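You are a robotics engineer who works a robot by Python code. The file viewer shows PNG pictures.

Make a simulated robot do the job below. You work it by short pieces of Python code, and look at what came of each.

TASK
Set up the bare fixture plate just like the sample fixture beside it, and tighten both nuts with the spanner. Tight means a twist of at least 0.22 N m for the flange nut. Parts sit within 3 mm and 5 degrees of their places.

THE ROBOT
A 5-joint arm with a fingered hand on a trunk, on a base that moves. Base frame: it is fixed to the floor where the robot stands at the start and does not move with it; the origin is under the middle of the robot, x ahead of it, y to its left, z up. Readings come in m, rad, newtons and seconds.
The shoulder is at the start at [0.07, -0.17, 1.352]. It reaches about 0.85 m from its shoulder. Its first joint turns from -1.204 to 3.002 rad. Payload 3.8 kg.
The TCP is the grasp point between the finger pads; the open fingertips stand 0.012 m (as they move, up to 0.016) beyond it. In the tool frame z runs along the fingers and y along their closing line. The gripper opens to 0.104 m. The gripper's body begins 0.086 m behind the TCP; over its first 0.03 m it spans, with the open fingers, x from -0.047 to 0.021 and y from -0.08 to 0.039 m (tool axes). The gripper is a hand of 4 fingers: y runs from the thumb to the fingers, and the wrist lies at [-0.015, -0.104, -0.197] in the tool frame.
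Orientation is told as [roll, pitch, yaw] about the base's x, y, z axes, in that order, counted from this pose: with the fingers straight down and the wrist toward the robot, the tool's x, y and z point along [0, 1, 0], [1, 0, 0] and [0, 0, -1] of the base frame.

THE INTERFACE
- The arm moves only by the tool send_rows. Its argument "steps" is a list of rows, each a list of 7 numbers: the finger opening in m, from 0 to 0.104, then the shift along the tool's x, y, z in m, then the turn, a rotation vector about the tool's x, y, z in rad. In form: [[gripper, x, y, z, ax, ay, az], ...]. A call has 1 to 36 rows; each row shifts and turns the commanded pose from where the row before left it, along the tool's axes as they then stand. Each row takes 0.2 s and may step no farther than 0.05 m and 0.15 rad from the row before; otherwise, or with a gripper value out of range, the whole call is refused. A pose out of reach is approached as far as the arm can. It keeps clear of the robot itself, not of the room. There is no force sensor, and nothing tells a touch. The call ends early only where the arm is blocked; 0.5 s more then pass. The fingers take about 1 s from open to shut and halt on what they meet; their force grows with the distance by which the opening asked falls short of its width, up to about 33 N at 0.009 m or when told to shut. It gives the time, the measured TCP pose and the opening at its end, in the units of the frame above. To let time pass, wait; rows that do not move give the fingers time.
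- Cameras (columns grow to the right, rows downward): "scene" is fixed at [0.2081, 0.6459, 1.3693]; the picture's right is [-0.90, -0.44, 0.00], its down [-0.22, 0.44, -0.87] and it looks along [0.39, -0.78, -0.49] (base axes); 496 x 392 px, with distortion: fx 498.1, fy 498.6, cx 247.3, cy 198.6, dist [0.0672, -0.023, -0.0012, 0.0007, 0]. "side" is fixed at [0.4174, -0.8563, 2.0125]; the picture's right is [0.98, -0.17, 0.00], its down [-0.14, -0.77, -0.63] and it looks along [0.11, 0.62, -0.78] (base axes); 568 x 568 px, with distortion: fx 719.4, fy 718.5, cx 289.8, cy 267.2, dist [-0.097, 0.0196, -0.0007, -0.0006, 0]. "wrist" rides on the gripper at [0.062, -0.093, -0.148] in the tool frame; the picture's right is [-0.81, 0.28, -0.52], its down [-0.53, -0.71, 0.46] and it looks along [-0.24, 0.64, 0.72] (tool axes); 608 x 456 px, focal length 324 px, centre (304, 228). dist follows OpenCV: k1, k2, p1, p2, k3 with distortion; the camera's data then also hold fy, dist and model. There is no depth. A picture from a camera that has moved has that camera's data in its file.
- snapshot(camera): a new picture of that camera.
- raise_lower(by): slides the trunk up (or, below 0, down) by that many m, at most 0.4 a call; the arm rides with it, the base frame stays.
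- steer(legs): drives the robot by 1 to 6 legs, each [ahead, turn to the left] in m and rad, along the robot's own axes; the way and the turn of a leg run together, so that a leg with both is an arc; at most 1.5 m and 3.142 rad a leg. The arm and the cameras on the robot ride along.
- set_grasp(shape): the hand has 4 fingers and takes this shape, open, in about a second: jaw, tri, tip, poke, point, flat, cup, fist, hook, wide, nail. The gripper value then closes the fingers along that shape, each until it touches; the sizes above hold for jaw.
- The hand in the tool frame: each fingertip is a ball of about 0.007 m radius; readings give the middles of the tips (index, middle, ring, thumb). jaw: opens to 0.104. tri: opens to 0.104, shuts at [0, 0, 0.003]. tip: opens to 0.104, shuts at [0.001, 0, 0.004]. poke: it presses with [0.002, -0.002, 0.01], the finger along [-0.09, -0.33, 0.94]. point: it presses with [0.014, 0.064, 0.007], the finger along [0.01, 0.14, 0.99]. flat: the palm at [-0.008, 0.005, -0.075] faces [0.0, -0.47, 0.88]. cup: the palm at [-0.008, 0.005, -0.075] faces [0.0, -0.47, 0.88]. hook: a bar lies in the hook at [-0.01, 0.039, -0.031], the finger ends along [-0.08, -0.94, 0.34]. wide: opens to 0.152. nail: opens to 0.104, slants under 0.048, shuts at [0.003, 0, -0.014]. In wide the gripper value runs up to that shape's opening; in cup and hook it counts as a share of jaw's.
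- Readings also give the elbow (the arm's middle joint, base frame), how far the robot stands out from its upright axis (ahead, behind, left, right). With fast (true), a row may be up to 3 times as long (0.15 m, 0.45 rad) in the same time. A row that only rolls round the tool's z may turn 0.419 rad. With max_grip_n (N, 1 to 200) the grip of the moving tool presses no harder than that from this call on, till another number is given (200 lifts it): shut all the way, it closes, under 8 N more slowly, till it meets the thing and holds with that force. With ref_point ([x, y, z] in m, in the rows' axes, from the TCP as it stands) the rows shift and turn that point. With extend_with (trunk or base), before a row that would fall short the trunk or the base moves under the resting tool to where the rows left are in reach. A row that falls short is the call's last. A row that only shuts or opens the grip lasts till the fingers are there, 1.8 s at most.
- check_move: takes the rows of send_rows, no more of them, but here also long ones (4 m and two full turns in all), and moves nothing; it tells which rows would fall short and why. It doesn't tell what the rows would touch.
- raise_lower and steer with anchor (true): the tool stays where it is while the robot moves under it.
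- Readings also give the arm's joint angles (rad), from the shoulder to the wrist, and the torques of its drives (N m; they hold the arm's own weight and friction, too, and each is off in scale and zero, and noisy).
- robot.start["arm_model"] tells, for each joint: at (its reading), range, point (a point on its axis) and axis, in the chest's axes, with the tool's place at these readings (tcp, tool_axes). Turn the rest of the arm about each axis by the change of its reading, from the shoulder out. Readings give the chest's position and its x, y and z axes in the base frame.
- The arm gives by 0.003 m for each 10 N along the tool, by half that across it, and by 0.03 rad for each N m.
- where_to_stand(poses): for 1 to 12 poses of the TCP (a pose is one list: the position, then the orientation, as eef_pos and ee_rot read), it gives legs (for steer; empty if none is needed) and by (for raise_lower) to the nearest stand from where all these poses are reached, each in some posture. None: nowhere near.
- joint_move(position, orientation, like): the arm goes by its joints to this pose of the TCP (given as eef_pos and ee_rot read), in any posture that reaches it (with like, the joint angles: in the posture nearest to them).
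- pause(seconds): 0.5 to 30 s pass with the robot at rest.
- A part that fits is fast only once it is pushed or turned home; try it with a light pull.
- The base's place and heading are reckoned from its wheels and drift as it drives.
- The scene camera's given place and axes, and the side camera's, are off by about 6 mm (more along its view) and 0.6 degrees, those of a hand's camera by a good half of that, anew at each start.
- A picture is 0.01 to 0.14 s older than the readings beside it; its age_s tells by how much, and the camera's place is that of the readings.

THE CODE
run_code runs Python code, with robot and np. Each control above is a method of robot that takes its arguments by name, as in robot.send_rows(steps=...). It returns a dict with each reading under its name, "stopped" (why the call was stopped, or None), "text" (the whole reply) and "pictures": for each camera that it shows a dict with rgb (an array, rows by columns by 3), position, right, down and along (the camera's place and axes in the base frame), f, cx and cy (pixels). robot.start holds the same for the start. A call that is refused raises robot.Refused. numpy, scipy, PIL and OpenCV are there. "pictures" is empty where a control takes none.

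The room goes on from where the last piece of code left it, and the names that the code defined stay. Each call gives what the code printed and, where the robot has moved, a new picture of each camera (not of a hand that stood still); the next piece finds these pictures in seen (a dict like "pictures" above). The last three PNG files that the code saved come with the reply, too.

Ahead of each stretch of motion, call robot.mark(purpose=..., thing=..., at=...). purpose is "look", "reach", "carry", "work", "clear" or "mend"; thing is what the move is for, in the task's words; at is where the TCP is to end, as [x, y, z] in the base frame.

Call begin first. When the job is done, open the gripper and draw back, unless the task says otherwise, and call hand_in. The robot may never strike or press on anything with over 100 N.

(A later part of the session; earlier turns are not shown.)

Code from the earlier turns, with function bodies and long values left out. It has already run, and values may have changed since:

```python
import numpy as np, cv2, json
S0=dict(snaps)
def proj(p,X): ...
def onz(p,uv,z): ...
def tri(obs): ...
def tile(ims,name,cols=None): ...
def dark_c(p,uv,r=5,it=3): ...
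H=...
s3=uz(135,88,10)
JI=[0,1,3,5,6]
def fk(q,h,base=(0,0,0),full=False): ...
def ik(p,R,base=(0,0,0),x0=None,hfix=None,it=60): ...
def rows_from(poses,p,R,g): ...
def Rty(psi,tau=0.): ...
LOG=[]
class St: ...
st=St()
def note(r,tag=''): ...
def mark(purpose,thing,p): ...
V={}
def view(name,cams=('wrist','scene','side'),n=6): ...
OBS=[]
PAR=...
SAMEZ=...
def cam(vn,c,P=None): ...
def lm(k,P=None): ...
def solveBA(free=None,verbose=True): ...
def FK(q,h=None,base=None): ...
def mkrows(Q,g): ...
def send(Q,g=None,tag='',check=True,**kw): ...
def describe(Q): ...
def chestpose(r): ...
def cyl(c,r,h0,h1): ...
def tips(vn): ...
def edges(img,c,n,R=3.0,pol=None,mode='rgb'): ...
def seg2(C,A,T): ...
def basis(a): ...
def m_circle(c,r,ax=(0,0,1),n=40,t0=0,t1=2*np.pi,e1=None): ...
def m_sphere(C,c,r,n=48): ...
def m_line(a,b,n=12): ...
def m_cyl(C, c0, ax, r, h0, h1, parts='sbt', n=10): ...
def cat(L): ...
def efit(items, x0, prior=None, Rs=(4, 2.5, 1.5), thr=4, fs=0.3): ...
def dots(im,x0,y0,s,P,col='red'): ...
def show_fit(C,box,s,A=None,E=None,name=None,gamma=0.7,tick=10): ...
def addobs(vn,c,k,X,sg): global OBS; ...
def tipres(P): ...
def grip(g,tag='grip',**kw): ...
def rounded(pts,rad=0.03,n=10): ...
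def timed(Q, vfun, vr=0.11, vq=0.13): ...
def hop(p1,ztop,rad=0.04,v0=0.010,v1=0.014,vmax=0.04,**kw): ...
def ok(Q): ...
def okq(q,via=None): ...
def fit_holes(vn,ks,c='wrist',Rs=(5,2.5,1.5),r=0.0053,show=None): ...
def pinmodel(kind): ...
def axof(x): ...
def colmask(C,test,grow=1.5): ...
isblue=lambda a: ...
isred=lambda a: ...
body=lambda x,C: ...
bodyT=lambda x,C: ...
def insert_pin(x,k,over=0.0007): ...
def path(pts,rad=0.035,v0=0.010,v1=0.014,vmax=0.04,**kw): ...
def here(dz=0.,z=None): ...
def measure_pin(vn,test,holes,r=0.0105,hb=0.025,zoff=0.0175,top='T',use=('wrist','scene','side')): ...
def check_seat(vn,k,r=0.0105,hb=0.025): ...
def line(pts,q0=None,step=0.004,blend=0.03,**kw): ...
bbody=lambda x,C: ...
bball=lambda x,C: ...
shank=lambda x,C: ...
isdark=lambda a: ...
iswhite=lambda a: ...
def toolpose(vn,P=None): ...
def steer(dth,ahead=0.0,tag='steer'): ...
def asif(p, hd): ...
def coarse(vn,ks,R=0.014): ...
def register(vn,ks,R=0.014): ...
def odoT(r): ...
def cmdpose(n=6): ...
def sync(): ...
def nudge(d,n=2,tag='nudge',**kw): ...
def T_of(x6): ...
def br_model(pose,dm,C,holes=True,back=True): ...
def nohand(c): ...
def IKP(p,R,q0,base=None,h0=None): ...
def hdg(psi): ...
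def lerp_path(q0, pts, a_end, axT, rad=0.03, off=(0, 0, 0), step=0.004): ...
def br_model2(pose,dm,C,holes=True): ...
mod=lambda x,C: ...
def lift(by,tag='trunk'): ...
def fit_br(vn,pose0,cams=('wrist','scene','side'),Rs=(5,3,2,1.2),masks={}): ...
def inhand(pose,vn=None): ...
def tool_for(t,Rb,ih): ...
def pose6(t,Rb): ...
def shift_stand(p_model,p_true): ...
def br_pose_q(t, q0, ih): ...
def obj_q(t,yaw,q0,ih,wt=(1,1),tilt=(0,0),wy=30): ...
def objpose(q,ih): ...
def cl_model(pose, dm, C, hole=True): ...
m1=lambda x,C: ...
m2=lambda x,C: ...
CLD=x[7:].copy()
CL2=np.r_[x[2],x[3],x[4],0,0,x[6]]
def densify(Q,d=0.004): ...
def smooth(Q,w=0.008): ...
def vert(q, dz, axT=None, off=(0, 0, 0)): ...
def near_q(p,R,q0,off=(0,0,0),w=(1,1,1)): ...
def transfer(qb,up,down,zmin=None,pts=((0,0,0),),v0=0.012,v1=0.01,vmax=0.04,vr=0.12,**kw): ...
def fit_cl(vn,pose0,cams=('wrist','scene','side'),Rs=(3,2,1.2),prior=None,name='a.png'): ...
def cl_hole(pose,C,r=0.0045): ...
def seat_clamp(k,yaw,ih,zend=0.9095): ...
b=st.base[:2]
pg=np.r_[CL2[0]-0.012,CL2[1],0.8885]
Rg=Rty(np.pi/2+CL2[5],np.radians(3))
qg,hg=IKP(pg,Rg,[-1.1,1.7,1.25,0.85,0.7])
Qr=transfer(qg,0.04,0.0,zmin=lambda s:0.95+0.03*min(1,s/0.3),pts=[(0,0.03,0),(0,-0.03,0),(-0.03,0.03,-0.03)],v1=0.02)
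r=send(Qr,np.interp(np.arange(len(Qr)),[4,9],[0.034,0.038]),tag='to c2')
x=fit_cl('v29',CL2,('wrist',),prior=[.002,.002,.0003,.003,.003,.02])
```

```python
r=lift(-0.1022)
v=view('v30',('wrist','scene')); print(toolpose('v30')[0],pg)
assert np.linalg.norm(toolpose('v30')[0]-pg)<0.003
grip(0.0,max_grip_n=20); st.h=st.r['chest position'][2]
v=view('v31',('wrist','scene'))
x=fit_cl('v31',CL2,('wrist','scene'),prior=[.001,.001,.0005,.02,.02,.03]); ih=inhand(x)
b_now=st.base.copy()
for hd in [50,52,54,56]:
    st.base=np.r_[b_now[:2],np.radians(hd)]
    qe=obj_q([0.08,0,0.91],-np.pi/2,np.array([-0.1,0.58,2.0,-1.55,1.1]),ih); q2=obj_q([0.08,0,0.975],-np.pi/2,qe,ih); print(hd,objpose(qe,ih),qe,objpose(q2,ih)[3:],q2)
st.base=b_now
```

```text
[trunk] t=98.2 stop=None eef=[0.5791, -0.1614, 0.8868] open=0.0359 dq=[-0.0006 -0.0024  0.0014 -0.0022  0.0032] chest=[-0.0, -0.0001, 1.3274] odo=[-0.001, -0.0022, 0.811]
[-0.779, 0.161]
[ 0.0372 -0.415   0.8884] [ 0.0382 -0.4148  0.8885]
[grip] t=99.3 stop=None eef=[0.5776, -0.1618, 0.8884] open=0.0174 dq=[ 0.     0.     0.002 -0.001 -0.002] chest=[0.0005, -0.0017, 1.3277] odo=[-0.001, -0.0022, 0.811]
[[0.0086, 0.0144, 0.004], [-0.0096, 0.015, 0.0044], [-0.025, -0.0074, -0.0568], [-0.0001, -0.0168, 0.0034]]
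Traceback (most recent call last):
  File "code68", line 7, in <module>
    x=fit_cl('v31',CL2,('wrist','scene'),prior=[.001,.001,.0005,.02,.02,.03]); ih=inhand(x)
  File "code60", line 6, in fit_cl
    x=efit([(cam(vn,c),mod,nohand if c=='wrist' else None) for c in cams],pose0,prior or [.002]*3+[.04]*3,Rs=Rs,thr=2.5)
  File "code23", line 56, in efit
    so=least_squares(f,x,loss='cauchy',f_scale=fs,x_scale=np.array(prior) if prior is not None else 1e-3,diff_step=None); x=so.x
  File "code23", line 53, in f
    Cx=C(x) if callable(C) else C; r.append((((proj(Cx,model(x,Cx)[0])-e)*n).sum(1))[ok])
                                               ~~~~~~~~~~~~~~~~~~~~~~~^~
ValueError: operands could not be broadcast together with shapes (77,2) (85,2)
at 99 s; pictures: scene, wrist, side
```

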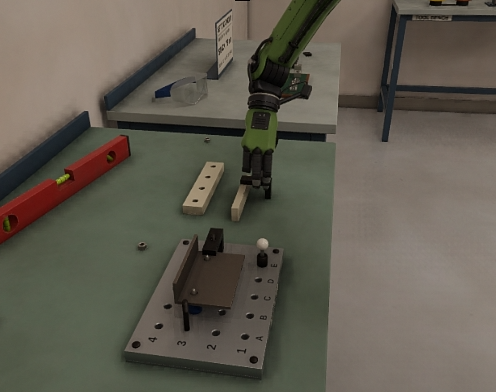

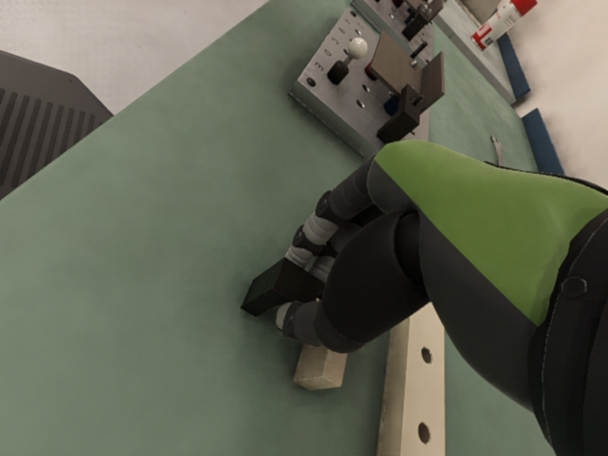

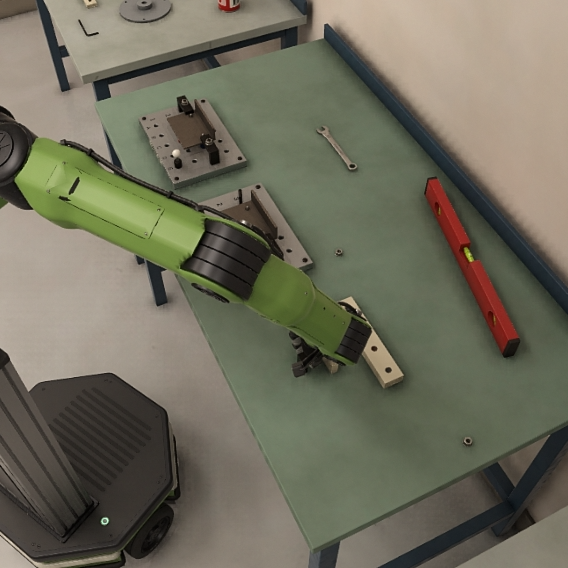

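```python
def cl_model(pose,dm,C,hole=True,ref=None):
    t,R=T_of(pose); xf,xn,hw,th,fw,hh,rh=dm; t0_,R0_=T_of(pose if ref is None else ref); c=R0_.T@(C['position']-t0_); L=[]
    ln=lambda a,b,n=10:L.append(m_line(a,b,n))
    sy=1 if c[1]>hw else (-1 if c[1]<-hw else 0); sx=-1 if c[0]<xf else (1 if c[0]>xn else 0)
    for s in (1,-1):
        if s==sy: ln([xf+fw,s*hw,-th],[xn,s*hw,-th],14); ln([xf,s*hw,-hh],[xf+fw,s*hw,-hh],4)
        else: ln([xf,s*hw,0],[xn,s*hw,0],18)
    if sx==-1: ln([xf,-hw,-hh],[xf,hw,-hh],10)
    else: ln([xf,-hw,0],[xf,hw,0],8)
    if sx==1: ln([xn,-hw,-th],[xn,hw,-th],8)
    else: ln([xn,-hw,0],[xn,hw,0],8)
    if sy!=0:
        s=-sy if sx==-1 else sy; ln([xf,s*hw,0],[xf,s*hw,-hh],14)
        s=-sy if sx==1 else sy; ln([xn,s*hw,0],[xn,s*hw,-th],3)
        if c[0]<xf+fw: ln([xf+fw,sy*hw,-th],[xf+fw,sy*hw,-hh],8)
    if hole: L.append(m_circle([0,0,0],rh,n=16))
    A,T=cat(L); return t+A@R.T,T@R.T
CLD[6]=0.0048
def fit_cl(vn,pose0,cams=('wrist','scene','side'),Rs=(3,2,1.2),prior=None,name='a.png',hole=True):
    mod=lambda x,C:cl_model(x,CLD,C,hole,pose0)
    x=efit([(cam(vn,c),mod,nohand if c=='wrist' else None) for c in cams],pose0,prior or [.002]*3+[.04]*3,Rs=Rs,thr=2.5)
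    p,R=toolpose(vn); t,Rb=T_of(x); print('clamp',x,round(efit.res,2),'in tool',R.T@(t-p))
    ims=[]
    for c,hw,s in (('wrist',75,4),('scene',33,9),('side',25,12)):
        if c not in V[vn]: continue
        C=cam(vn,c); u,w_=proj(C,t+Rb@[-0.0,0,-0.012])[0].astype(int); ims.append(show_fit(C,(u-hw,w_-hw,u+hw,w_+hw),s,mod(x,C)[0],tick=20,gamma=.5))
    tile(ims,name); return x
x=fit_cl('v31',CL2,('wrist','scene'),prior=[.001,.001,.0005,.02,.02,.03]); ih=inhand(x)
b_now=st.base.copy()
for hd in [50,52,54,56]:
    st.base=np.r_[b_now[:2],np.radians(hd)]
    qe=obj_q([0.08,0,0.91],-np.pi/2,np.array([-0.1,0.58,2.0,-1.55,1.1]),ih); q2=obj_q([0.08,0,0.975],-np.pi/2,qe,ih); print(hd,objpose(qe,ih),qe,objpose(q2,ih)[3:],q2)
st.base=b_now
```

```text
clamp [ 0.0505 -0.4151  0.8905  0.0069 -0.0077  0.0116] 0.14 in tool [-0.0137 -0.0006 -0.0013]
50 [ 0.08   -0.      0.91    0.0253  0.0319 -1.5708] [-0.027   0.5061  2.0307 -1.6487  0.9849] [-0.0089 -0.0095 -1.5708] [ 0.0618  0.5436  2.168  -1.8621  0.937 ]
52 [ 0.08   -0.      0.91    0.0085  0.0116 -1.5708] [-0.0671  0.5519  2.0473 -1.6492  1.0403] [-0.03   -0.0342 -1.5708] [ 0.0197  0.5939  2.1861 -1.8634  0.9902]
54 [ 0.08    0.      0.91   -0.0066 -0.01   -1.5708] [-0.1108  0.5989  2.0636 -1.6482  1.1007] [-0.0493 -0.0608 -1.5708] [-0.0269  0.6459  2.2039 -1.8632  1.0492]
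56 [ 0.08    0.      0.91   -0.0196 -0.0329 -1.5708] [-0.1584  0.6475  2.0795 -1.6455  1.1668] [-0.0665 -0.0893 -1.5708] [-0.0783  0.7     2.2215 -1.8614  1.1153]
at 99 s; pictures: a.png
```

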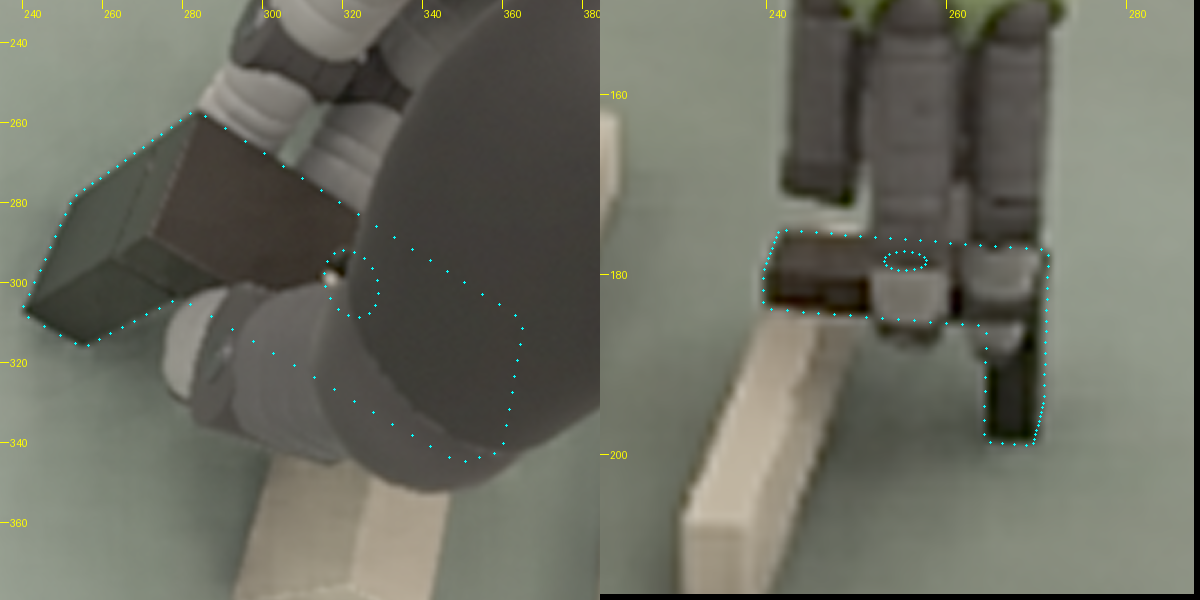

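```python
hd=np.radians(52.3); b_now=st.base.copy(); st.base=np.r_[b_now[:2],hd]
qe=obj_q([0.08,0,0.985],-np.pi/2,np.array([0.02,0.6,2.19,-1.86,1.0]),ih); print(qe,objpose(qe,ih)); st.base=b_now
clpts=[ih[0]+ih[1]@np.array(c) for c in [(-0.032,0.01,-0.04),(-0.032,-0.01,-0.04),(0.031,0.01,-0.01),(0.031,-0.01,-0.01)]]
Qr=transfer(qe,0.05,0.0,zmin=lambda s:0.895+0.045*min(1,s/0.6),pts=clpts,v0=0.008,v1=0.02,vr=0.11)
for q in Qr: p,R=FK(q); print(objpose(q,ih).round(3),q.round(2),round(min((p+R@c)[2] for c in clpts),3))
print(ok(Qr))
```

```text
[ 0.0315  0.6065  2.2063 -1.8974  0.9865] [ 0.08    0.      0.985  -0.0395 -0.044  -1.5708]
[ 0.051 -0.415  0.895  0.021  0.005  0.017] [-1.12  1.67  1.24  0.89  0.72] 0.855
[ 0.051 -0.415  0.906  0.055  0.034  0.031] [-1.11  1.68  1.2   0.97  0.74] 0.866
[ 0.051 -0.415  0.92   0.096  0.071  0.048] [-1.11  1.69  1.15  1.08  0.76] 0.882
[ 0.054 -0.41   0.938  0.143  0.104  0.054] [-1.08  1.7   1.12  1.17  0.8 ] 0.9
[ 0.07  -0.392  0.941  0.161  0.071  0.001] [-1.02  1.69  1.16  1.1   0.85] 0.902
[ 0.088 -0.371  0.944  0.177  0.026 -0.069] [-0.96  1.67  1.23  0.99  0.9 ] 0.904
[ 0.106 -0.348  0.948  0.193 -0.027 -0.153] [-0.89  1.65  1.3   0.86  0.96] 0.907
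[ 0.122 -0.328  0.953  0.205 -0.078 -0.236] [-0.83  1.63  1.38  0.73  1.01] 0.911
[ 0.136 -0.31   0.957  0.212 -0.128 -0.318] [-0.78  1.61  1.45  0.6   1.05] 0.914
[ 0.146 -0.295  0.961  0.215 -0.175 -0.4  ] [-0.73  1.58  1.52  0.47  1.08] 0.917
[ 0.155 -0.282  0.965  0.213 -0.221 -0.481] [-0.69  1.55  1.58  0.34  1.11] 0.921
[ 0.161 -0.271  0.968  0.208 -0.264 -0.563] [-0.65  1.51  1.65  0.21  1.12] 0.924
[ 0.165 -0.262  0.971  0.199 -0.303 -0.647] [-0.62  1.47  1.71  0.08  1.14] 0.927
[ 0.167 -0.254  0.974  0.186 -0.339 -0.732] [-0.58  1.43  1.77 -0.04  1.14] 0.93
[ 0.168 -0.248  0.977  0.171 -0.37  -0.819] [-0.55  1.38  1.83 -0.17  1.15] 0.933
[ 0.167 -0.243  0.979  0.153 -0.395 -0.909] [-0.52  1.33  1.89 -0.3   1.15] 0.935
[ 0.164 -0.239  0.981  0.133 -0.414 -1.002] [-0.48  1.27  1.94 -0.43  1.14] 0.937
[ 0.16  -0.237  0.982  0.111 -0.424 -1.097] [-0.45  1.21  1.99 -0.56  1.13] 0.939
[ 0.154 -0.235  0.983  0.088 -0.427 -1.193] [-0.41  1.14  2.04 -0.69  1.12] 0.94
[ 0.148 -0.233  0.984  0.064 -0.42  -1.288] [-0.37  1.07  2.08 -0.82  1.11] 0.941
[ 0.141 -0.232  0.984  0.042 -0.403 -1.383] [-0.33  1.01  2.12 -0.95  1.09] 0.942
[ 0.133 -0.231  0.984  0.02  -0.378 -1.475] [-0.29  0.94  2.15 -1.08  1.08] 0.942
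[ 0.124 -0.23   0.984  0.001 -0.344 -1.564] [-0.25  0.88  2.18 -1.21  1.06] 0.943
[ 0.115 -0.229  0.984 -0.016 -0.301 -1.649] [-0.2   0.82  2.2  -1.34  1.05] 0.943
[ 0.106 -0.228  0.984 -0.029 -0.25  -1.73 ] [-0.15  0.76  2.21 -1.47  1.03] 0.943
[ 0.096 -0.226  0.984 -0.04  -0.191 -1.808] [-0.1   0.71  2.22 -1.6   1.02] 0.943
[ 0.085 -0.225  0.984 -0.048 -0.124 -1.882] [-0.04  0.66  2.22 -1.73  1.  ] 0.943
[ 0.076 -0.223  0.984 -0.053 -0.057 -1.947] [ 0.01  0.62  2.21 -1.85  0.99] 0.943
[ 0.071 -0.222  0.985 -0.054 -0.025 -1.975] [ 0.03  0.61  2.21 -1.9   0.99] 0.943
every row is in reach
at 99 s; pictures: scene, wrist, side
```

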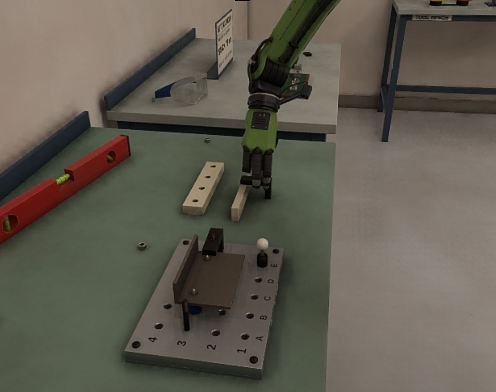

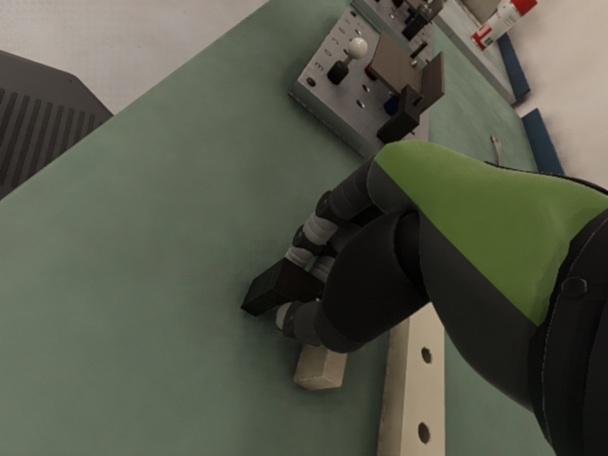

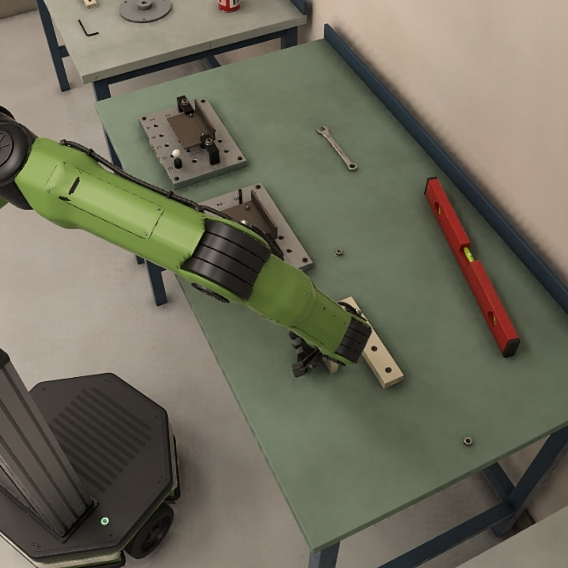

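```python
mark('carry','clamp',[0.08,0.013,0.908])
r=send(Qr,tag='carry c2'); print(r['fingertips'])
steer((hd-st.base[2])/1.0); sync(); st.h=st.r['chest position'][2]; print(st.r['fingertips'])
v=view('v32')
```

```text
[carry c2] t=105.6 stop=None eef=[0.5547, 0.0447, 0.9826] open=0.0152 dq=[-0.0075  0.0025  0.0047  0.0024  0.0035] chest=[0.0006, -0.0001, 1.3273] odo=[-0.001, -0.0022, 0.811]
[[0.0069, 0.0149, 0.0038], [-0.0091, 0.0155, 0.0037], [-0.0258, -0.0038, -0.0654], [-0.0001, -0.0157, 0.003]]
odometry step [-0.0001 -0.0002  0.4037]
[steer] t=107.3 stop=None eef=[0.4934, 0.2583, 0.9817] open=0.015 dq=[-0.0085  0.0005  0.0037  0.0054  0.0035] chest=[0.0007, -0.0003, 1.3273] odo=[0.0031, 0.0009, 1.212]
[[0.0087, 0.0141, 0.0045], [-0.0091, 0.0155, 0.0037], [-0.0258, -0.0038, -0.0654], [-0.0001, -0.0157, 0.003]]
at 107 s; pictures: scene, wrist, side
```

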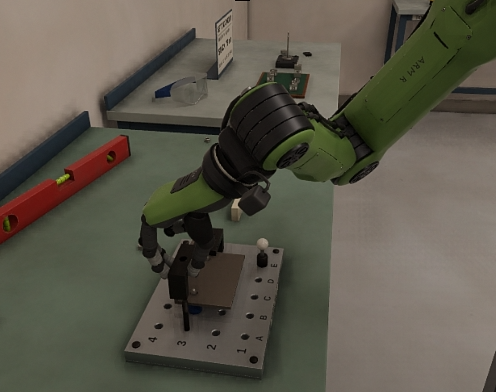

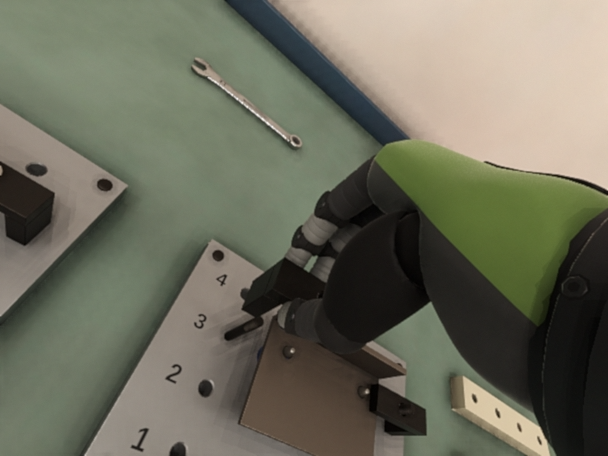

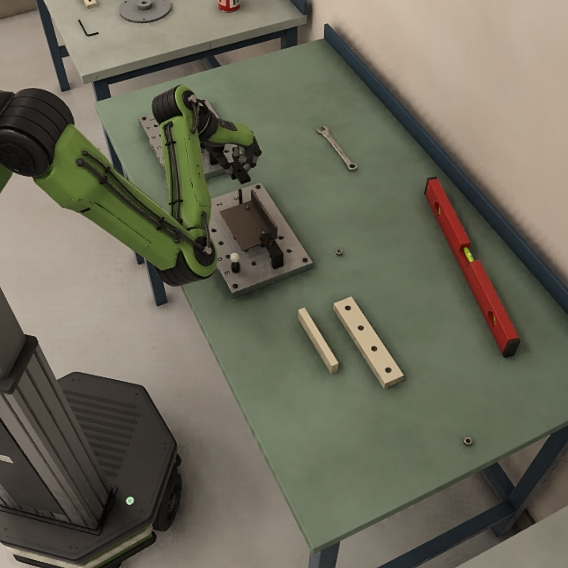

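```python
for k in ['c1','c2','c3','c4']:
    X,_=tri([(cam('v0',c),H[c][k]) for c in ('side','scene')]); PAR['Lk'+k]=X; print(k,X)
    for c in ('side','scene'): OBS.append(('v0',c,'k'+k,H[c][k],0.25))
PAR['Lks3']=onz(cam('v0','side'),dark_c(S0['side'],s3(1049,705),3),lm('kc3')[2])[0]; OBS.append(('v0','side','ks3',dark_c(S0['side'],s3(1049,705),3),0.25)); print(lm('ks3'))
SAMEZ+=[('kc1','kc2'),('kc2','kc3'),('kc3','kc4'),('kc3','ks3')]
for vn,ks in [('v4',['kc2','ks3']),('v7',['kc1','kc2','ks3']),('v8',['kc1','kc2','ks3']),('v10',['kc4']),('v11',['kc4']),('v13',['kc2','ks3']),('v14',['kc1','kc2','ks3','kc3']),('v20',['kc2']),('v25',['kc2'])]:
    print(vn,fit_holes(vn,ks,r=0.0058,Rs=(3,2,1.5)))
solveBA()
for k in ['kc1','kc2','kc3','kc4','ks3']: print(lm(k))
coarse('v32',['A2','kc2','ks3'],0.012); print(fit_holes('v32',['A2']),fit_holes('v32',['kc2','ks3'],r=0.0058)); solveBA()
p,R=toolpose('v32'); x=fit_cl('v32',pose6(p+R@ih[0],R@ih[1]),('wrist','scene'),hole=False)
```

```text
c1 [-0.0175  0.0379  0.8714]
c2 [0.1385 0.0379 0.8715]
c3 [ 0.1386 -0.1979  0.8713]
c4 [-0.0173 -0.198   0.8714]
[0.1387 0.1425 0.8713]
v4 {'kc2': (array([-0.54, -0.1 ]), np.float64(5.52), np.float64(0.29), np.True_)}
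v7 {'kc1': (array([-0.09,  0.02]), np.float64(5.45), np.float64(0.18), np.True_), 'kc2': (array([-0.51, -0.13]), np.float64(5.44), np.float64(0.28), np.True_), 'ks3': (array([-0.48, -0.68]), np.float64(5.57), np.float64(0.34), np.False_)}
v8 {'kc1': (array([-0.03,  0.11]), np.float64(5.54), np.float64(0.28), np.True_), 'kc2': (array([-0.6 ,  0.04]), np.float64(5.57), np.float64(0.32), np.False_), 'ks3': (array([-0.36, -0.52]), np.float64(5.57), np.float64(0.37), np.False_)}
v10 {'kc4': (array([-0.45, -0.13]), np.float64(5.44), np.float64(0.16), np.True_)}
v11 {'kc4': (array([-0.56, -0.12]), np.float64(5.51), np.float64(0.27), np.True_)}
v13 {'kc2': (array([-0.57,  0.02]), np.float64(5.34), np.float64(0.18), np.True_), 'ks3': (array([-0.48, -0.63]), np.float64(5.49), np.float64(0.27), np.True_)}
v14 {'kc1': (array([-0.13, -0.12]), np.float64(5.32), np.float64(0.11), np.False_), 'kc2': (array([-0.63, -0.16]), np.float64(5.46), np.float64(0.22), np.True_), 'ks3': (array([-0.58, -1.  ]), np.float64(5.57), np.float64(0.32), np.False_), 'kc3': (array([-0.82,  0.32]), np.float64(5.56), np.float64(0.28), np.True_)}
v20 {'kc2': (array([-0.41, -0.05]), np.float64(5.41), np.float64(0.19), np.True_)}
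v25 {'kc2': (array([-0.5 , -0.18]), np.float64(5.6), np.float64(0.34), np.False_)}
chi2 106.6 573 {('v0', 'side'): 0.43, ('v0', 'scene'): 0.43, ('v0', 'wrist'): 0.43, ('v1', 'wrist'): 0.41, ('v2', 'wrist'): 0.07, ('v4', 'wrist'): 0.55, ('v5', 'wrist'): 0.49, ('v7', 'wrist'): 0.32, ('v8', 'wrist'): 0.39, ('v10', 'wrist'): 0.31, ('v11', 'wrist'): 0.68, ('v13', 'wrist'): 0.47, ('v14', 'wrist'): 0.26, ('v20', 'wrist'): 0.58, ('v25', 'wrist'): 0.07}
mount [-0.0005  0.0003 -0.      0.0012  0.0003  0.    ] qoff [-0.0005  0.0001  0.0009 -0.0004 -0.0001] hoff [0.0001] zp [0.8699] stand [-0.4674 -0.0901  0.9128]
[-0.0176  0.038   0.8713]
[0.1383 0.038  0.8713]
[ 0.1384 -0.1979  0.8712]
[-0.0177 -0.1982  0.8712]
[0.1384 0.142  0.8712]
coarse (np.float32(77.85056), np.float64(-0.0019999999999999914), np.float64(0.006000000000000016))
{'A2': (array([-0.23,  0.  ]), np.float64(5.31), np.float64(0.24), np.True_)} {'kc2': (array([-0.39, -0.35]), np.float64(5.33), np.float64(0.18), np.True_), 'ks3': (array([-0.07, -0.6 ]), np.float64(5.4), np.float64(0.21), np.True_)}
chi2 107.9 585 {('v0', 'side'): 0.43, ('v0', 'scene'): 0.43, ('v0', 'wrist'): 0.43, ('v1', 'wrist'): 0.41, ('v2', 'wrist'): 0.07, ('v4', 'wrist'): 0.55, ('v5', 'wrist'): 0.49, ('v7', 'wrist'): 0.32, ('v8', 'wrist'): 0.39, ('v10', 'wrist'): 0.31, ('v11', 'wrist'): 0.68, ('v13', 'wrist'): 0.46, ('v14', 'wrist'): 0.25, ('v20', 'wrist'): 0.57, ('v25', 'wrist'): 0.05, ('v32', 'wrist'): 0.17}
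mount [-0.0005  0.0003 -0.      0.0009  0.0003  0.    ] qoff [-0.0009  0.0001  0.0008 -0.0003 -0.0001] hoff [0.0001] zp [0.8698] stand [-0.4666 -0.0908  0.9044]
clamp [ 0.0804 -0.0072  0.9839 -0.0306 -0.0104 -1.5617] 0.11 in tool [-0.0143  0.0003 -0.0018]
at 107 s; pictures: a.png
```

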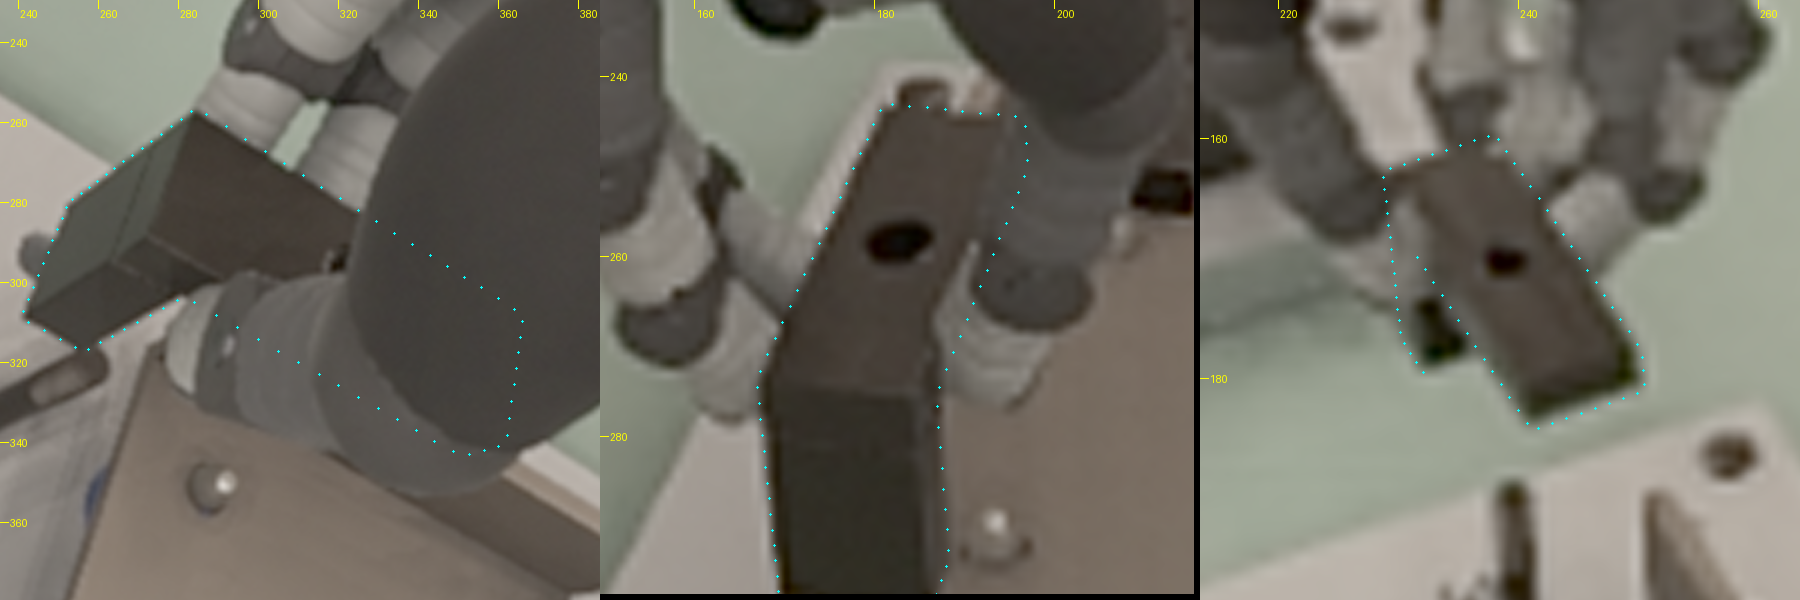

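```python
x=fit_cl('v32',x,hole=False,Rs=(1.5,1.2)); ih=inhand(x)
Q=[st.q]
for s in np.linspace(0,1,12)[1:]:
    b_=min(1,s/0.7); b_=b_*b_*(3-2*b_); Q.append(obj_q([x[0]+(0.08-x[0])*b_,x[1]*(1-b_),x[2]+(0.938-x[2])*s],-np.pi/2,Q[-1],ih))
r=send(timed(Q,lambda p:0.012),tag='hover c2'); print(r['fingertips'])
v=view('v33'); print(fit_holes('v33',['A2','A1']),fit_holes('v33',['kc2','ks3','kc1'],r=0.0055)); solveBA(verbose=False); print(PAR['Dv33'])
p,R=toolpose('v33'); x=fit_cl('v33',objpose(st.q,ih)); xf=fit_cl('v33',x,('scene','side'),Rs=(1.5,1.2))
```

```text
clamp [ 0.0801 -0.0068  0.9843 -0.0427 -0.0137 -1.5663] 0.14 in tool [-0.0139  0.     -0.0022]
[hover c2] t=108.9 stop=None eef=[0.4931, 0.2652, 0.9343] open=0.015 dq=[-0.0017  0.0022 -0.0022  0.0046  0.0001] chest=[0.0006, 0.0, 1.3273] odo=[0.0031, 0.0009, 1.212]
[[0.0087, 0.0141, 0.0045], [-0.0091, 0.0155, 0.0037], [-0.0258, -0.0038, -0.0654], [-0.0001, -0.0157, 0.003]]
{'A2': (array([ 0.53, -0.6 ]), np.float64(5.28), np.float64(0.13), np.True_)} {'kc2': (array([ 0.51, -0.55]), np.float64(5.44), np.float64(0.21), np.True_), 'ks3': (array([ 0.19, -0.6 ]), np.float64(5.47), np.float64(0.19), np.True_)}
[-0.0002  0.0002  0.      0.0007  0.0001 -0.0005]
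clamp [ 0.0803 -0.0002  0.9372  0.0202  0.0245 -1.579 ] 0.17 in tool [-0.0142  0.0001 -0.0021]
clamp [ 0.0803  0.0001  0.9375  0.0257  0.0243 -1.5765] 0.2 in tool [-0.0138 -0.     -0.0024]
at 109 s; pictures: scene, wrist, side, a.png
```

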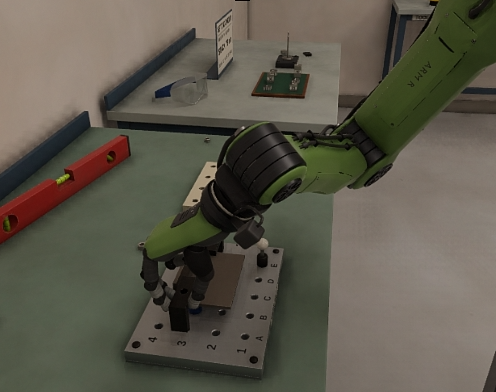

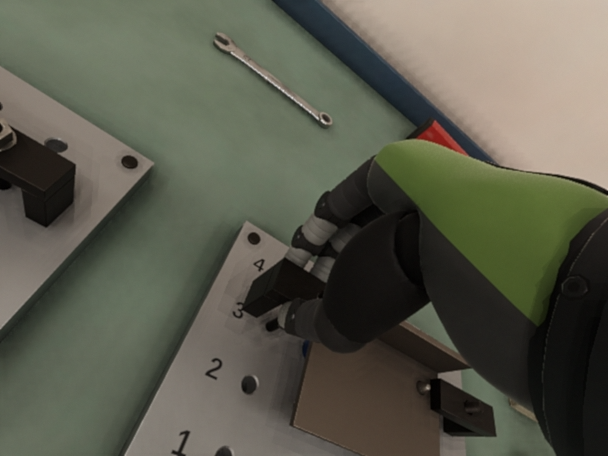

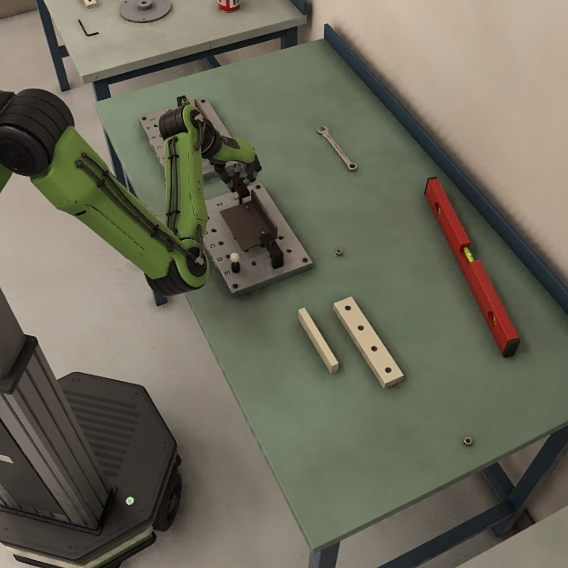

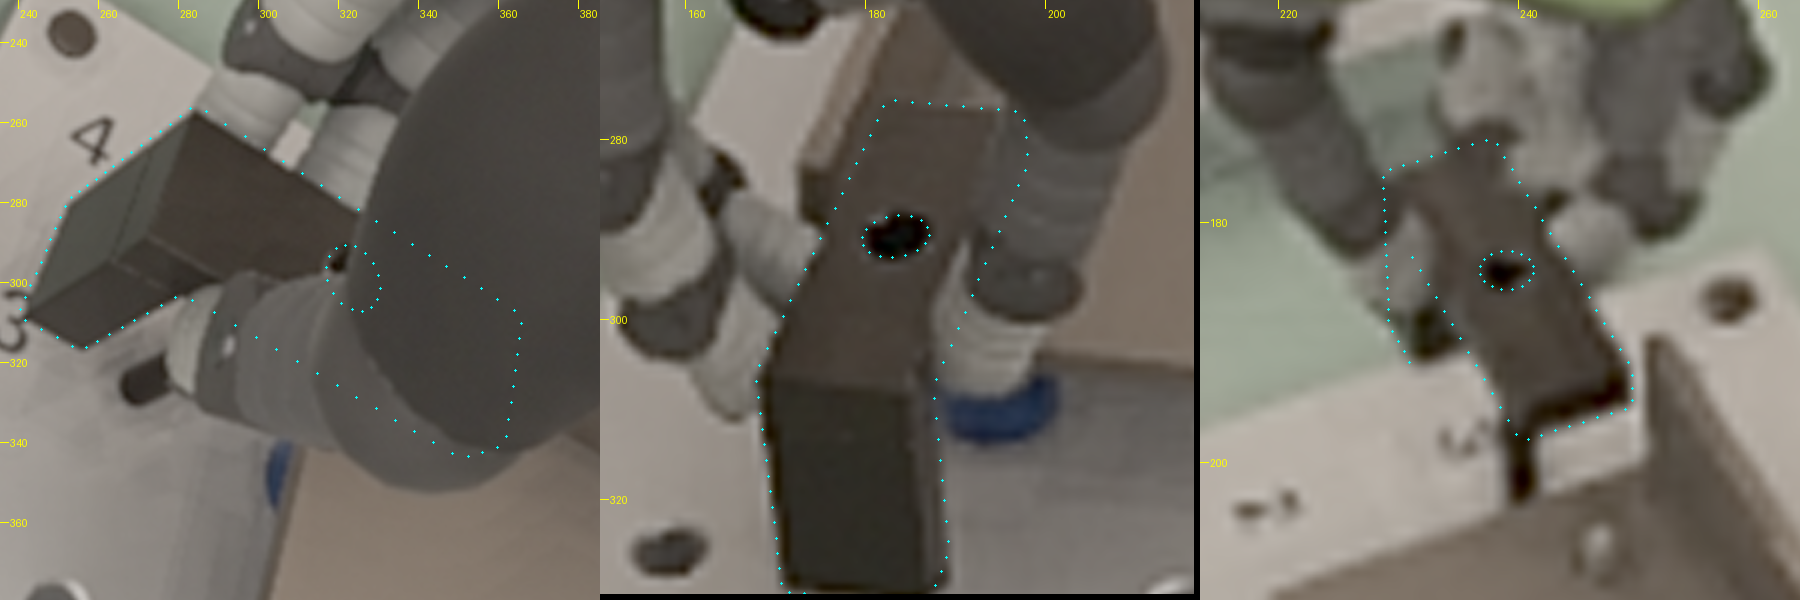

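```python
r=lift(-0.0268); print(r['fingertips'],r['joint torques'],LOG[-2]['joint torques'])
v=view('v34'); print(fit_holes('v34',['A2','A1']),fit_holes('v34',['kc2','ks3','kc1'],r=0.0055)); solveBA(verbose=False); print(PAR['Dv34'])
x=fit_cl('v34',np.r_[0.08,0,0.9105,0.01,0.01,-np.pi/2],hole=False)
```

```text
[trunk] t=109.9 stop=None eef=[0.4914, 0.2647, 0.9088] open=0.0151 dq=[-0.0047  0.0002 -0.0082  0.0116  0.0021] chest=[-0.0011, 0.0007, 1.3044] odo=[0.0031, 0.0009, 1.212]
[-0.754, 0.186]
[[0.0096, 0.0137, 0.0043], [-0.0091, 0.0155, 0.0037], [-0.0258, -0.0038, -0.0654], [-0.0013, -0.0172, 0.004]] [6.09, 7.24, -0.01, 4.46, 0.06, 0.53, 0.11] [6.94, 7.29, -0.06, 4.82, 0.12, 0.39, 0.09]
{'A2': (array([ 0.46, -0.67]), np.float64(5.34), np.float64(0.19), np.True_)} {'kc2': (array([ 0.58, -0.6 ]), np.float64(5.42), np.float64(0.24), np.True_), 'ks3': (array([ 0.55, -0.64]), np.float64(5.52), np.float64(0.28), np.True_)}
[-0.0003  0.0004 -0.0001  0.0003  0.0001  0.0003]
clamp [ 0.0804 -0.0004  0.9109  0.0331  0.0223 -1.5488] 0.14 in tool [-0.0145  0.0004 -0.0016]
at 110 s; pictures: scene, wrist, side, a.png
```

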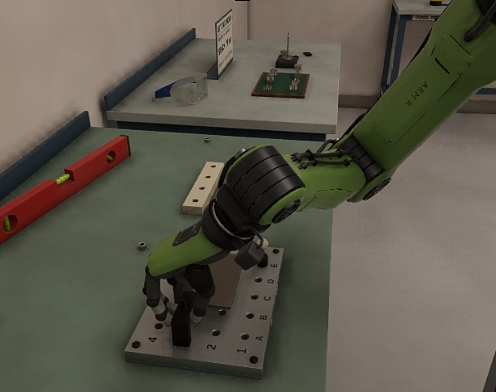

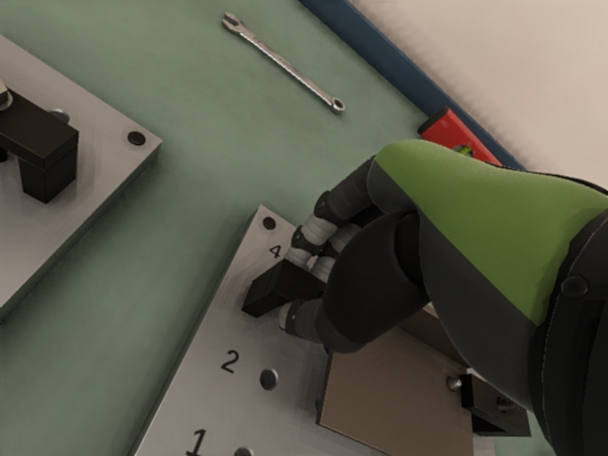

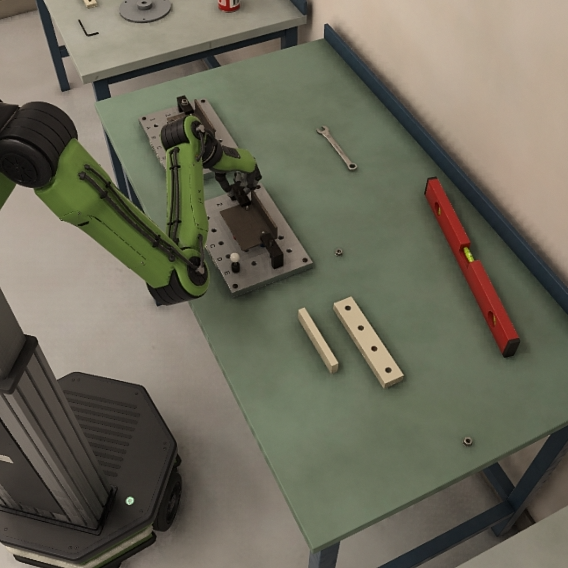

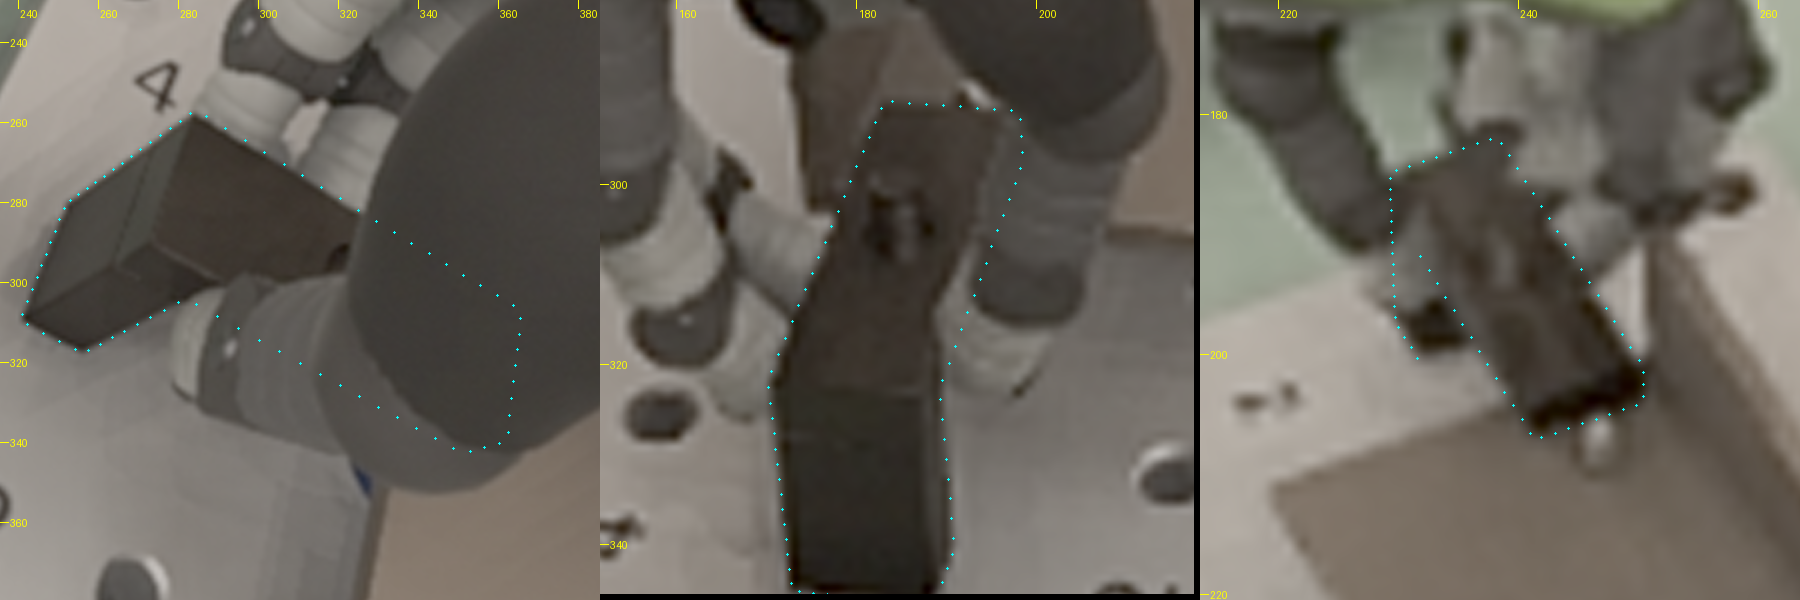

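```python
st.cmd=fk(st.q,st.h)
def sync():
    st.q=np.array(st.r['joint angles'])[JI].astype(float); st.h=st.r['chest position'][2]; st.cmd=fk(st.q,st.h)
def mkrows(Q,g): return rows_from([fk(q,st.h) for q in Q],*st.cmd,g)
def send(Q,g=None,tag='',check=True,**kw):
    Q=np.atleast_2d(Q); g=st.g if g is None else g
    g=np.array(g,float) if hasattr(g,'__len__') else np.full(len(Q),g)
    for i in range(0,len(Q),36):
        rows=mkrows(Q[i:i+36],g[i:i+36])
        if check:
            c=robot.check_move(steps=rows,**({'fast':True} if False else {}))['text']
            assert c.startswith('every row is in reach'),c
        r=robot.send_rows(steps=rows,**kw); st.q=Q[i:i+36][-1].copy(); st.cmd=fk(st.q,st.h); st.g=float(g[i:i+36][-1]); note(r,tag); st.h=r['chest position'][2]
        if r['stopped']: break
    return r
mark('clear','clamp',here(z=0.955))
grip(0.032,'open'); st.h=st.r['chest position'][2]
v=view('v35'); x=fit_cl('v35',np.r_[0.08,0,0.9105,0.0,0.0,-np.pi/2],hole=False)
def nut_model(x,C,af=0.013,hh=0.008,rf=0.009,flange=True,bore=True,ref=None):
    # x: centre of the top face, two tilts, yaw of a flat's normal
    t,R=T_of(x); rc=af/np.sqrt(3); L=[]
    for k in range(6):
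        a0=np.pi/3*k-np.pi/6; a1=a0+np.pi/3; A=np.array([np.cos(a0),np.sin(a0),0])*rc; B=np.array([np.cos(a1),np.sin(a1),0])*rc
        L.append(m_line(A+(B-A)*.12,B+(A-B)*.12,5))
    if bore: L.append(m_circle([0,0,0],0.0037,n=14))
    A,T=cat(L); return t+A@R.T,T@R.T
ims=[]
for vn in ['v1','v12','v18','v26','v27']:
    C=cam(vn,'wrist'); X=lm('nut1'); u,w_=proj(C,X)[0].astype(int); best=None
    for y0 in np.radians([0,15,30,45]):
        y=efit([(C,lambda y,C:nut_model(np.r_[y[:2],X[2],0,0,y[2]],C),None)],np.r_[X[:2],y0],[.002,.002,.5],Rs=(3,2,1.2))
        if best is None or efit.res<best[0]: best=(efit.res,y)
    y=best[1]; print(vn,y[:2],np.degrees(y[2])%60,best[0]); ims.append(show_fit(C,(u-24,w_-24,u+24,w_+24),10,nut_model(np.r_[y[:2],X[2],0,0,y[2]],C)[0]))
tile(ims,'b.png',3); print(lm('nut1'))
```

```text
[open] t=111.1 stop=None eef=[0.4915, 0.2648, 0.9089] open=0.0315 dq=[0.    0.    0.002 0.    0.   ] chest=[-0.0008, 0.0007, 1.3044] odo=[0.0031, 0.0009, 1.212]
[[0.0091, 0.0225, 0.0041], [-0.0094, 0.0226, 0.0036], [-0.0252, -0.0076, -0.0565], [0.0003, -0.0245, 0.0027]]
clamp [ 0.0796 -0.0003  0.9102  0.0002 -0.0018 -1.551 ] 0.13 in tool [-0.0144 -0.0005 -0.0002]
v1 [ 0.2186 -0.1981] 36.982153227443966 0.15781893506687605
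v12 [ 0.2186 -0.198 ] 37.158065871734664 0.31557433281881786
v18 [ 0.2189 -0.1975] 35.82309248493228 0.16310859109783765
v26 [ 0.2228 -0.1966] 0.8725013259608332 0.20840724803336458
v27 [ 0.2151 -0.198 ] 49.43623151223921 0.11062352491790885
[ 0.2185 -0.198   0.8585]
at 111 s; pictures: scene, wrist, side, a.png, b.png
```

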